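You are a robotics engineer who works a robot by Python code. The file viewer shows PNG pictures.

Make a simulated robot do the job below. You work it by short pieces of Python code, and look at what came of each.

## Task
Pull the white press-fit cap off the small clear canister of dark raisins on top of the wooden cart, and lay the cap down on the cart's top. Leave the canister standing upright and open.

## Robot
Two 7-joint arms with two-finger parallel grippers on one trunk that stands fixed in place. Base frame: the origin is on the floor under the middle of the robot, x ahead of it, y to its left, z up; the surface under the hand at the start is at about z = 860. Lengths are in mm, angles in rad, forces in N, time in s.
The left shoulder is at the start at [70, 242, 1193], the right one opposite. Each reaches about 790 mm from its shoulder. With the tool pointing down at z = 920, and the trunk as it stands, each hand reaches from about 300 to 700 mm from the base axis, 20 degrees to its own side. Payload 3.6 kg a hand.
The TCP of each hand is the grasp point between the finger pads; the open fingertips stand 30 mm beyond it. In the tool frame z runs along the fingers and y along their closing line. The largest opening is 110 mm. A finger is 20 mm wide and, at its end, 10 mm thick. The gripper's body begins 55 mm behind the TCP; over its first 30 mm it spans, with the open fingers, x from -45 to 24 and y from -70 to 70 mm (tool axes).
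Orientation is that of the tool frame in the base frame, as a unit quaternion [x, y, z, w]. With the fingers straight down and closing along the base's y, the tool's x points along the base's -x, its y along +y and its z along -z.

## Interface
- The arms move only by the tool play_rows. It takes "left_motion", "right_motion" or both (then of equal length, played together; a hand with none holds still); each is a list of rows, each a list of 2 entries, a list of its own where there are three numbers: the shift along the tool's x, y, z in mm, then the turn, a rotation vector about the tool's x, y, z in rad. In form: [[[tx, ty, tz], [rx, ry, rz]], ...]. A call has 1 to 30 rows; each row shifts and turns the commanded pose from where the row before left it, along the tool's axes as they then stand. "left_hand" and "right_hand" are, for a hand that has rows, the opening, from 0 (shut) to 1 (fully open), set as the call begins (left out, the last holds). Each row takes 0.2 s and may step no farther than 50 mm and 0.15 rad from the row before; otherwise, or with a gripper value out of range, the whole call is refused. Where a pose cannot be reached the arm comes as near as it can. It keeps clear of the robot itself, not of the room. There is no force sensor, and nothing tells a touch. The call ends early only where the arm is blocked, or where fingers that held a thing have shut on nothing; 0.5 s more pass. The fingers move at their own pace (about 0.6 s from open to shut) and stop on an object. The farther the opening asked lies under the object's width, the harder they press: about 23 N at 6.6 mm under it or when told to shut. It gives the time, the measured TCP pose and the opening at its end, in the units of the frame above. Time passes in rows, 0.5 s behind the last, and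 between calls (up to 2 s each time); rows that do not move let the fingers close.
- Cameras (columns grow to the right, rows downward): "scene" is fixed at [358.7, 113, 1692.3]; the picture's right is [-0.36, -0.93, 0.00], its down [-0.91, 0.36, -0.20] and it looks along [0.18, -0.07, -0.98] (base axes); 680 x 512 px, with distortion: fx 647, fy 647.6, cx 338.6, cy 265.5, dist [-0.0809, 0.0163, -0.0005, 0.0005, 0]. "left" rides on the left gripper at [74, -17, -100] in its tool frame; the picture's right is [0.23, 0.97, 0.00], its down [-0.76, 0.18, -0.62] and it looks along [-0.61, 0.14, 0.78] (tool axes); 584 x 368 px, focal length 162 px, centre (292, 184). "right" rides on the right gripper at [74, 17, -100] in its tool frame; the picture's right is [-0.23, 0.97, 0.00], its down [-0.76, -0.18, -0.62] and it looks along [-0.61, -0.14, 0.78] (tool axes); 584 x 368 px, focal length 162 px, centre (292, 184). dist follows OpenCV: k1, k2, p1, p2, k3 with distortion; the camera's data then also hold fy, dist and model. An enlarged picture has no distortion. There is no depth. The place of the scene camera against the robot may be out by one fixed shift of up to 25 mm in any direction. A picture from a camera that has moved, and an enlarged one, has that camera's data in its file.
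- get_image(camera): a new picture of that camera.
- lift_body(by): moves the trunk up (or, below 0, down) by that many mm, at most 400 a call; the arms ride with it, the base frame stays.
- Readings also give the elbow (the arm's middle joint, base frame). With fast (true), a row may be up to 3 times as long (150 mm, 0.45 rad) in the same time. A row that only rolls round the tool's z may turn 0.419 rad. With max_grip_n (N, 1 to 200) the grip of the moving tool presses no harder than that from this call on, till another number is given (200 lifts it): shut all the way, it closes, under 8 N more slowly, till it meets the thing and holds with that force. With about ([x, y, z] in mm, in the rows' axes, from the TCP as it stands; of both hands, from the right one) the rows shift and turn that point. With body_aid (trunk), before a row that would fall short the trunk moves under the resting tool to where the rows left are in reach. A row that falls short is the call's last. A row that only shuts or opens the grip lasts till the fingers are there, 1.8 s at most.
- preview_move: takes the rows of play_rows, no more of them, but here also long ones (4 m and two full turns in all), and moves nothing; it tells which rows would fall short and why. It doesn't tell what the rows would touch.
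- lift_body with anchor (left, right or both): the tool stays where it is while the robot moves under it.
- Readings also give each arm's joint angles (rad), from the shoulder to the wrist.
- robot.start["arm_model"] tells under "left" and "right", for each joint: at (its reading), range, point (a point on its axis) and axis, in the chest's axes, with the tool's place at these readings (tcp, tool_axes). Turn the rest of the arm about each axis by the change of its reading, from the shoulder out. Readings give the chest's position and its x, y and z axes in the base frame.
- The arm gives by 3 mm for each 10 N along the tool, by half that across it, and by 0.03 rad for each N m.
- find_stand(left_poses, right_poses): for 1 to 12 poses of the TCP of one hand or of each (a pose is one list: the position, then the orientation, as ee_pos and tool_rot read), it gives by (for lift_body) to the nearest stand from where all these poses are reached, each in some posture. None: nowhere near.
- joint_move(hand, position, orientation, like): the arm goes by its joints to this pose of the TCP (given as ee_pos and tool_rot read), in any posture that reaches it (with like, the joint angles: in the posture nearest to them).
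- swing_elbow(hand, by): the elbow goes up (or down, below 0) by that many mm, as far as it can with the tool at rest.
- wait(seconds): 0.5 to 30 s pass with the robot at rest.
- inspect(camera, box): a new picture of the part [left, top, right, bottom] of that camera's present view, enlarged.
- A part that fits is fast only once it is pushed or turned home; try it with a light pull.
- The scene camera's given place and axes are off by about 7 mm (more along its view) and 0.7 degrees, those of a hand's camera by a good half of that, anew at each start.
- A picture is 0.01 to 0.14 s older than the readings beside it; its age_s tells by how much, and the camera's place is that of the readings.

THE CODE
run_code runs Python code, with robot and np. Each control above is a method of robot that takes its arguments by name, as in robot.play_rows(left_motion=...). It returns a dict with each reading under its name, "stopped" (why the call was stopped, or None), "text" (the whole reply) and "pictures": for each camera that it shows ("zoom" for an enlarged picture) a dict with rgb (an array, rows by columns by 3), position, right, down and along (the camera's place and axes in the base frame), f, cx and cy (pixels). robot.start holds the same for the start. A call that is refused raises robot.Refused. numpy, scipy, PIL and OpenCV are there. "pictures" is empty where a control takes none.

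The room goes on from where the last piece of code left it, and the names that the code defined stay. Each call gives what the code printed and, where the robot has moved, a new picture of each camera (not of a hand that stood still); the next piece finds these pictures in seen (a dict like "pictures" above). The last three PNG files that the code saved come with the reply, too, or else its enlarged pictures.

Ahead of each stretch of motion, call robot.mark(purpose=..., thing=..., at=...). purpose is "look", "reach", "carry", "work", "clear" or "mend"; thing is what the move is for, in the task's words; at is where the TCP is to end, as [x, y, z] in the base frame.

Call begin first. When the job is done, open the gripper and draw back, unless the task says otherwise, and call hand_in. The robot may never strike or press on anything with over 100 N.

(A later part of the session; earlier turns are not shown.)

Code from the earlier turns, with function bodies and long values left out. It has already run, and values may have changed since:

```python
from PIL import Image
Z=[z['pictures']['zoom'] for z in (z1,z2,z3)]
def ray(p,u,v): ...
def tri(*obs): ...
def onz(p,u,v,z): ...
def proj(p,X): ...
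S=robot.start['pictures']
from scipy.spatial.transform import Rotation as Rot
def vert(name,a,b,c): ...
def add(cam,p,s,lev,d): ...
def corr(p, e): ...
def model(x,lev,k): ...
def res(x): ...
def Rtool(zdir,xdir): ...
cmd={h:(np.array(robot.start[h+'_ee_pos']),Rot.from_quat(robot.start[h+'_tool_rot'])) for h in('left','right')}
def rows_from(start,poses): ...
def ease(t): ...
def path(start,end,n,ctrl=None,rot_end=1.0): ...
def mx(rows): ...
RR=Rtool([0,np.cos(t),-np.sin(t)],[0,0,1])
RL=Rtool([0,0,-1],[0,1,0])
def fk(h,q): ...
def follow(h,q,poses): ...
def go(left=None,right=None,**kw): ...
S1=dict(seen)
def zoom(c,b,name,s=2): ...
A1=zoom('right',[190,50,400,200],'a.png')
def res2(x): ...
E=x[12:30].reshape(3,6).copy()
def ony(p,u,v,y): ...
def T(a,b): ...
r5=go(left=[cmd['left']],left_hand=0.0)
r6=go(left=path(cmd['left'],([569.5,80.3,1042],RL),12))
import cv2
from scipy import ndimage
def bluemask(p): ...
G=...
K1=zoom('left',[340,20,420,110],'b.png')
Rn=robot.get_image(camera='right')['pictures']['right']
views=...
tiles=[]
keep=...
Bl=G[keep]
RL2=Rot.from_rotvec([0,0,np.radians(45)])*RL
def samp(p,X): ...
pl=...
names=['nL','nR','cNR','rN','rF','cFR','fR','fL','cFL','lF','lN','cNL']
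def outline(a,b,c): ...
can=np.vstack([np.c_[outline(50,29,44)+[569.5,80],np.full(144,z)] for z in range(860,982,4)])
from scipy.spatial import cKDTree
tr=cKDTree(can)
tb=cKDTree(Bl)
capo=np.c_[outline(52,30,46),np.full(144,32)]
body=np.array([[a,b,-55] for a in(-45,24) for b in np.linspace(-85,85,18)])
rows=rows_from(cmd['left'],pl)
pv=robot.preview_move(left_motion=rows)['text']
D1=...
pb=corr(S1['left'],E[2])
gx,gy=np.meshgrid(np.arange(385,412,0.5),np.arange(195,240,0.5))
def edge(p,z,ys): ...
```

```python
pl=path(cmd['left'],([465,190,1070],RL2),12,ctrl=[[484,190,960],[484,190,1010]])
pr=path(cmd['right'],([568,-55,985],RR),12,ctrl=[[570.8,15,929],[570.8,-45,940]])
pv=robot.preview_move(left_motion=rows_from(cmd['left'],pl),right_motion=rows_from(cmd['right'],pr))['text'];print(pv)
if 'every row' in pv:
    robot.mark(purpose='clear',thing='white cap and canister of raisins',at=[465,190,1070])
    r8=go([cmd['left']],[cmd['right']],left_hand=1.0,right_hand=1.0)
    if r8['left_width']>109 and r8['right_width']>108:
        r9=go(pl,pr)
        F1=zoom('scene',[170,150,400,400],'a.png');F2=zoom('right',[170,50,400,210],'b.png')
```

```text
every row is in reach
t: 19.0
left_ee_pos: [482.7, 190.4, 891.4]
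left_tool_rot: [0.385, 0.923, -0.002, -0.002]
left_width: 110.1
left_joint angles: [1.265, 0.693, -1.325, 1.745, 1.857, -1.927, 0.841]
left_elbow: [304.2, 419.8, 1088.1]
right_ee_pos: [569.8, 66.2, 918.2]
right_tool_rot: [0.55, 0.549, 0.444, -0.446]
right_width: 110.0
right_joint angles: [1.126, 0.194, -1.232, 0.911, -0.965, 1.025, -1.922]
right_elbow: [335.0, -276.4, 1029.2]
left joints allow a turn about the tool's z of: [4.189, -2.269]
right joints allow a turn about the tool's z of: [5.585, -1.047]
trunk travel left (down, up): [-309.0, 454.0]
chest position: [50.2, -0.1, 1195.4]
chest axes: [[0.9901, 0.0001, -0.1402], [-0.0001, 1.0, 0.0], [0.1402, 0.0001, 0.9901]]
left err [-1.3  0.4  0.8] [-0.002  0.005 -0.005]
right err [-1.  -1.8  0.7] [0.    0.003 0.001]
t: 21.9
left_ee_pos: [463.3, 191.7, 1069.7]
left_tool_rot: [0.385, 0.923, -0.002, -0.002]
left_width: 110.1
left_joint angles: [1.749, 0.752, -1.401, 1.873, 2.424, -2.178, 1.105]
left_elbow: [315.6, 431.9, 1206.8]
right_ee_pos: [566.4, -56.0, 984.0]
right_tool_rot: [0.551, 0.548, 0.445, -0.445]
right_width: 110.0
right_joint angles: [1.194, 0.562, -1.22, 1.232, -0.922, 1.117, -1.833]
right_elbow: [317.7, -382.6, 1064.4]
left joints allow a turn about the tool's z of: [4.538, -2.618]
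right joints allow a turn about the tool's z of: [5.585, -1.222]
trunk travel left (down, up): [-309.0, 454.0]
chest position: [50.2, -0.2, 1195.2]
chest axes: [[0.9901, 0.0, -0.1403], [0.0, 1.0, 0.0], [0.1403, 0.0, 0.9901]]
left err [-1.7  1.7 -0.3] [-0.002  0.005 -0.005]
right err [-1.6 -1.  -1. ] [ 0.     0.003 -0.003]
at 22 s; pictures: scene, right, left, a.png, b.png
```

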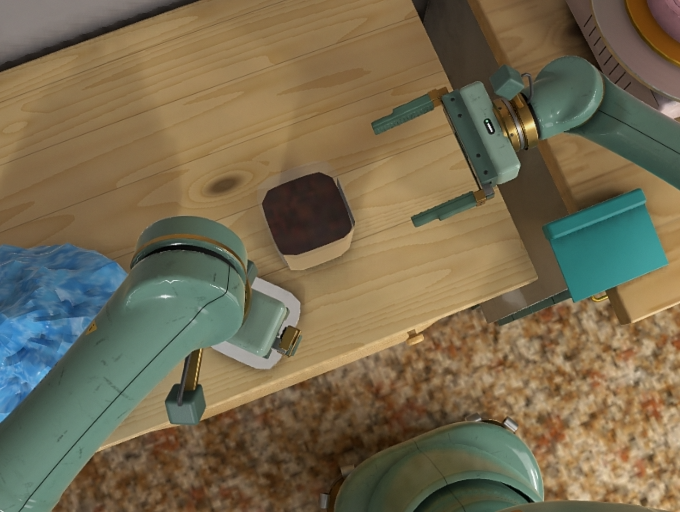

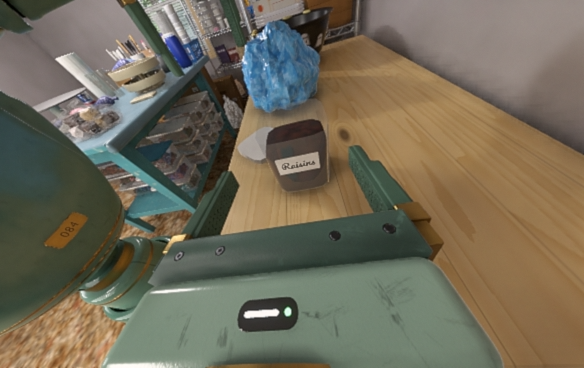

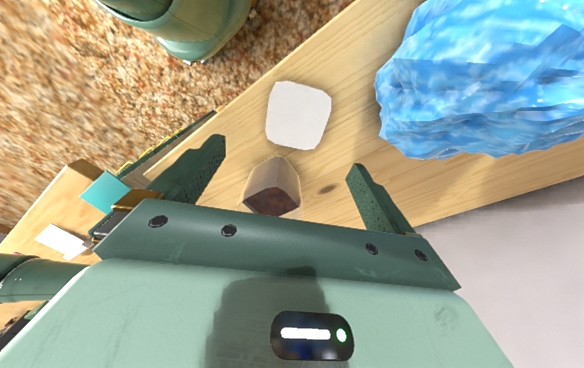

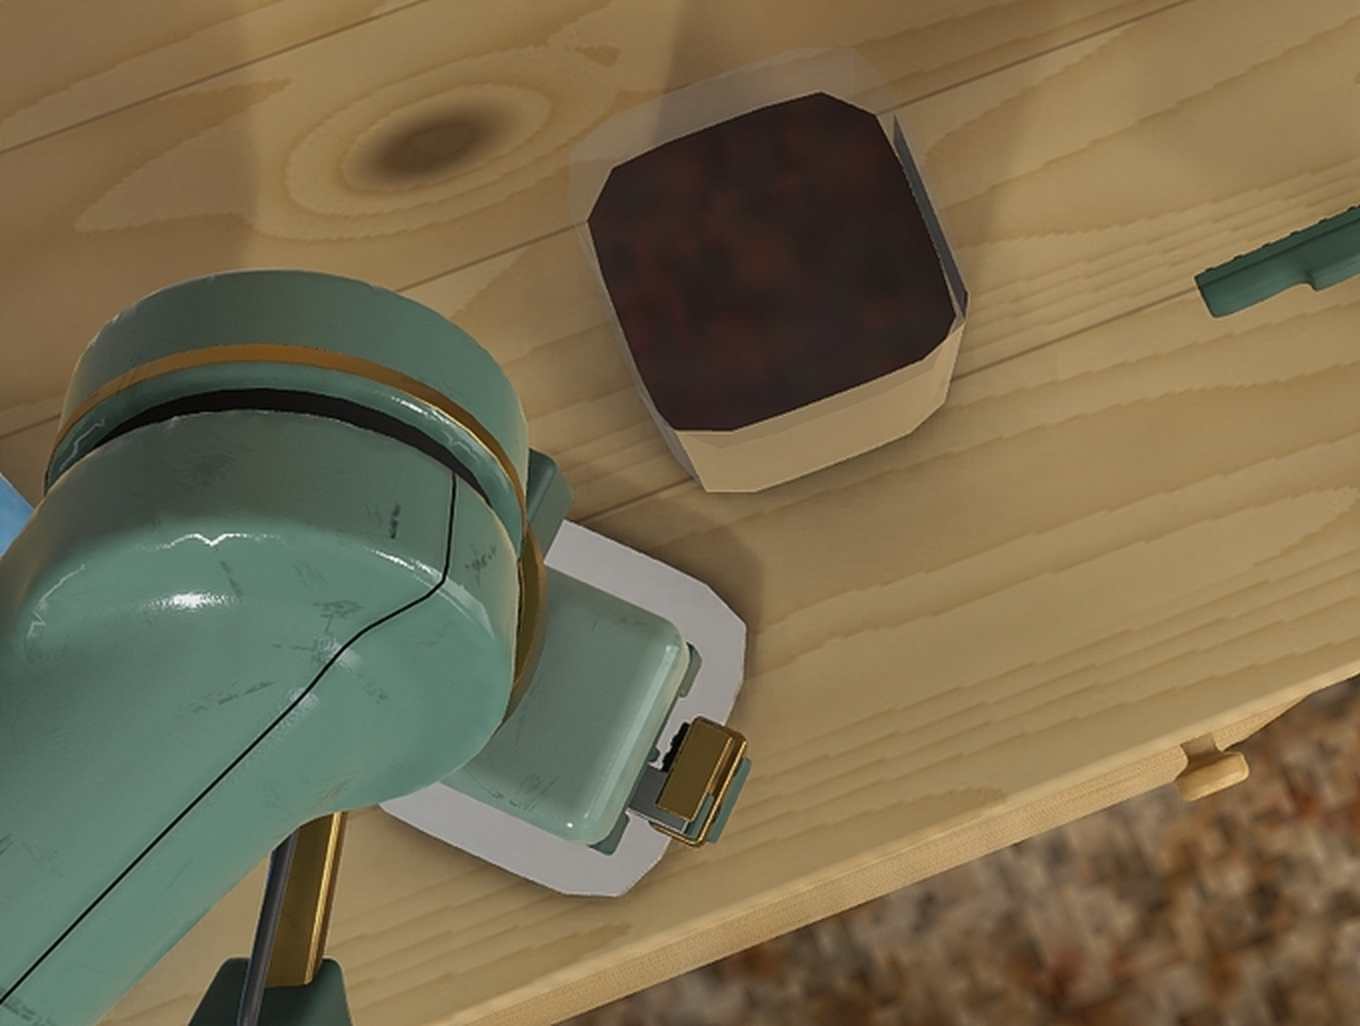

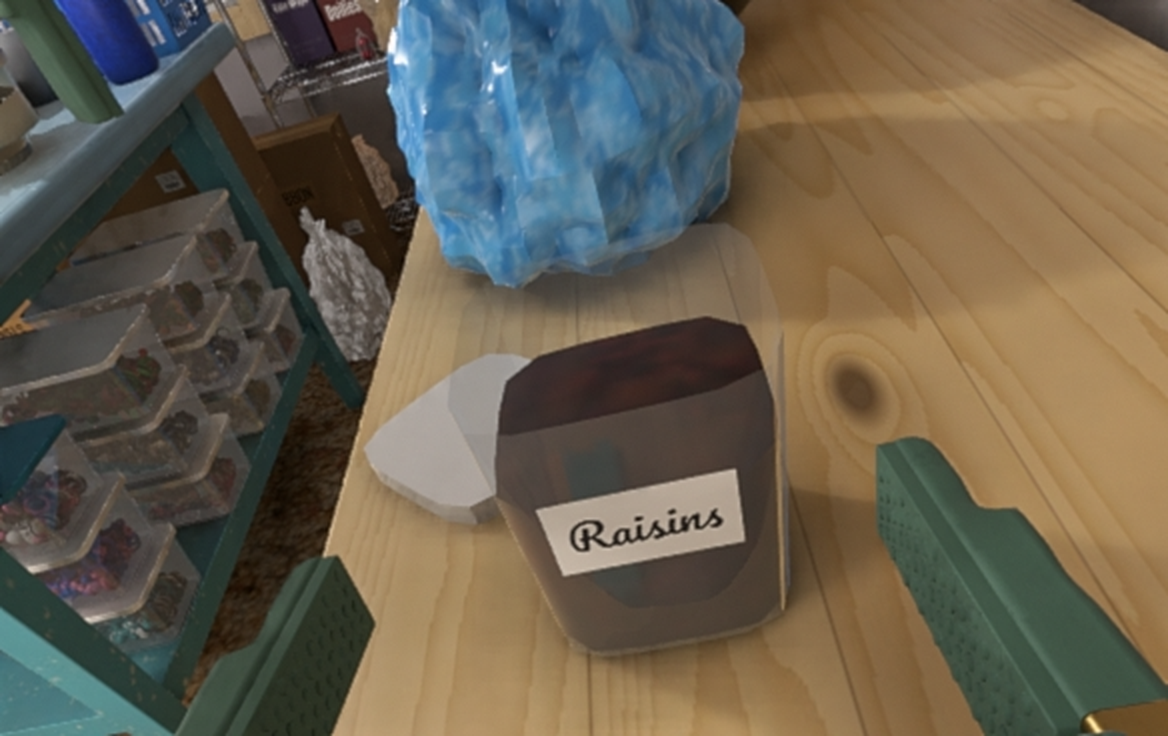

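Request:
hand_in()

```text
Handed in.
```

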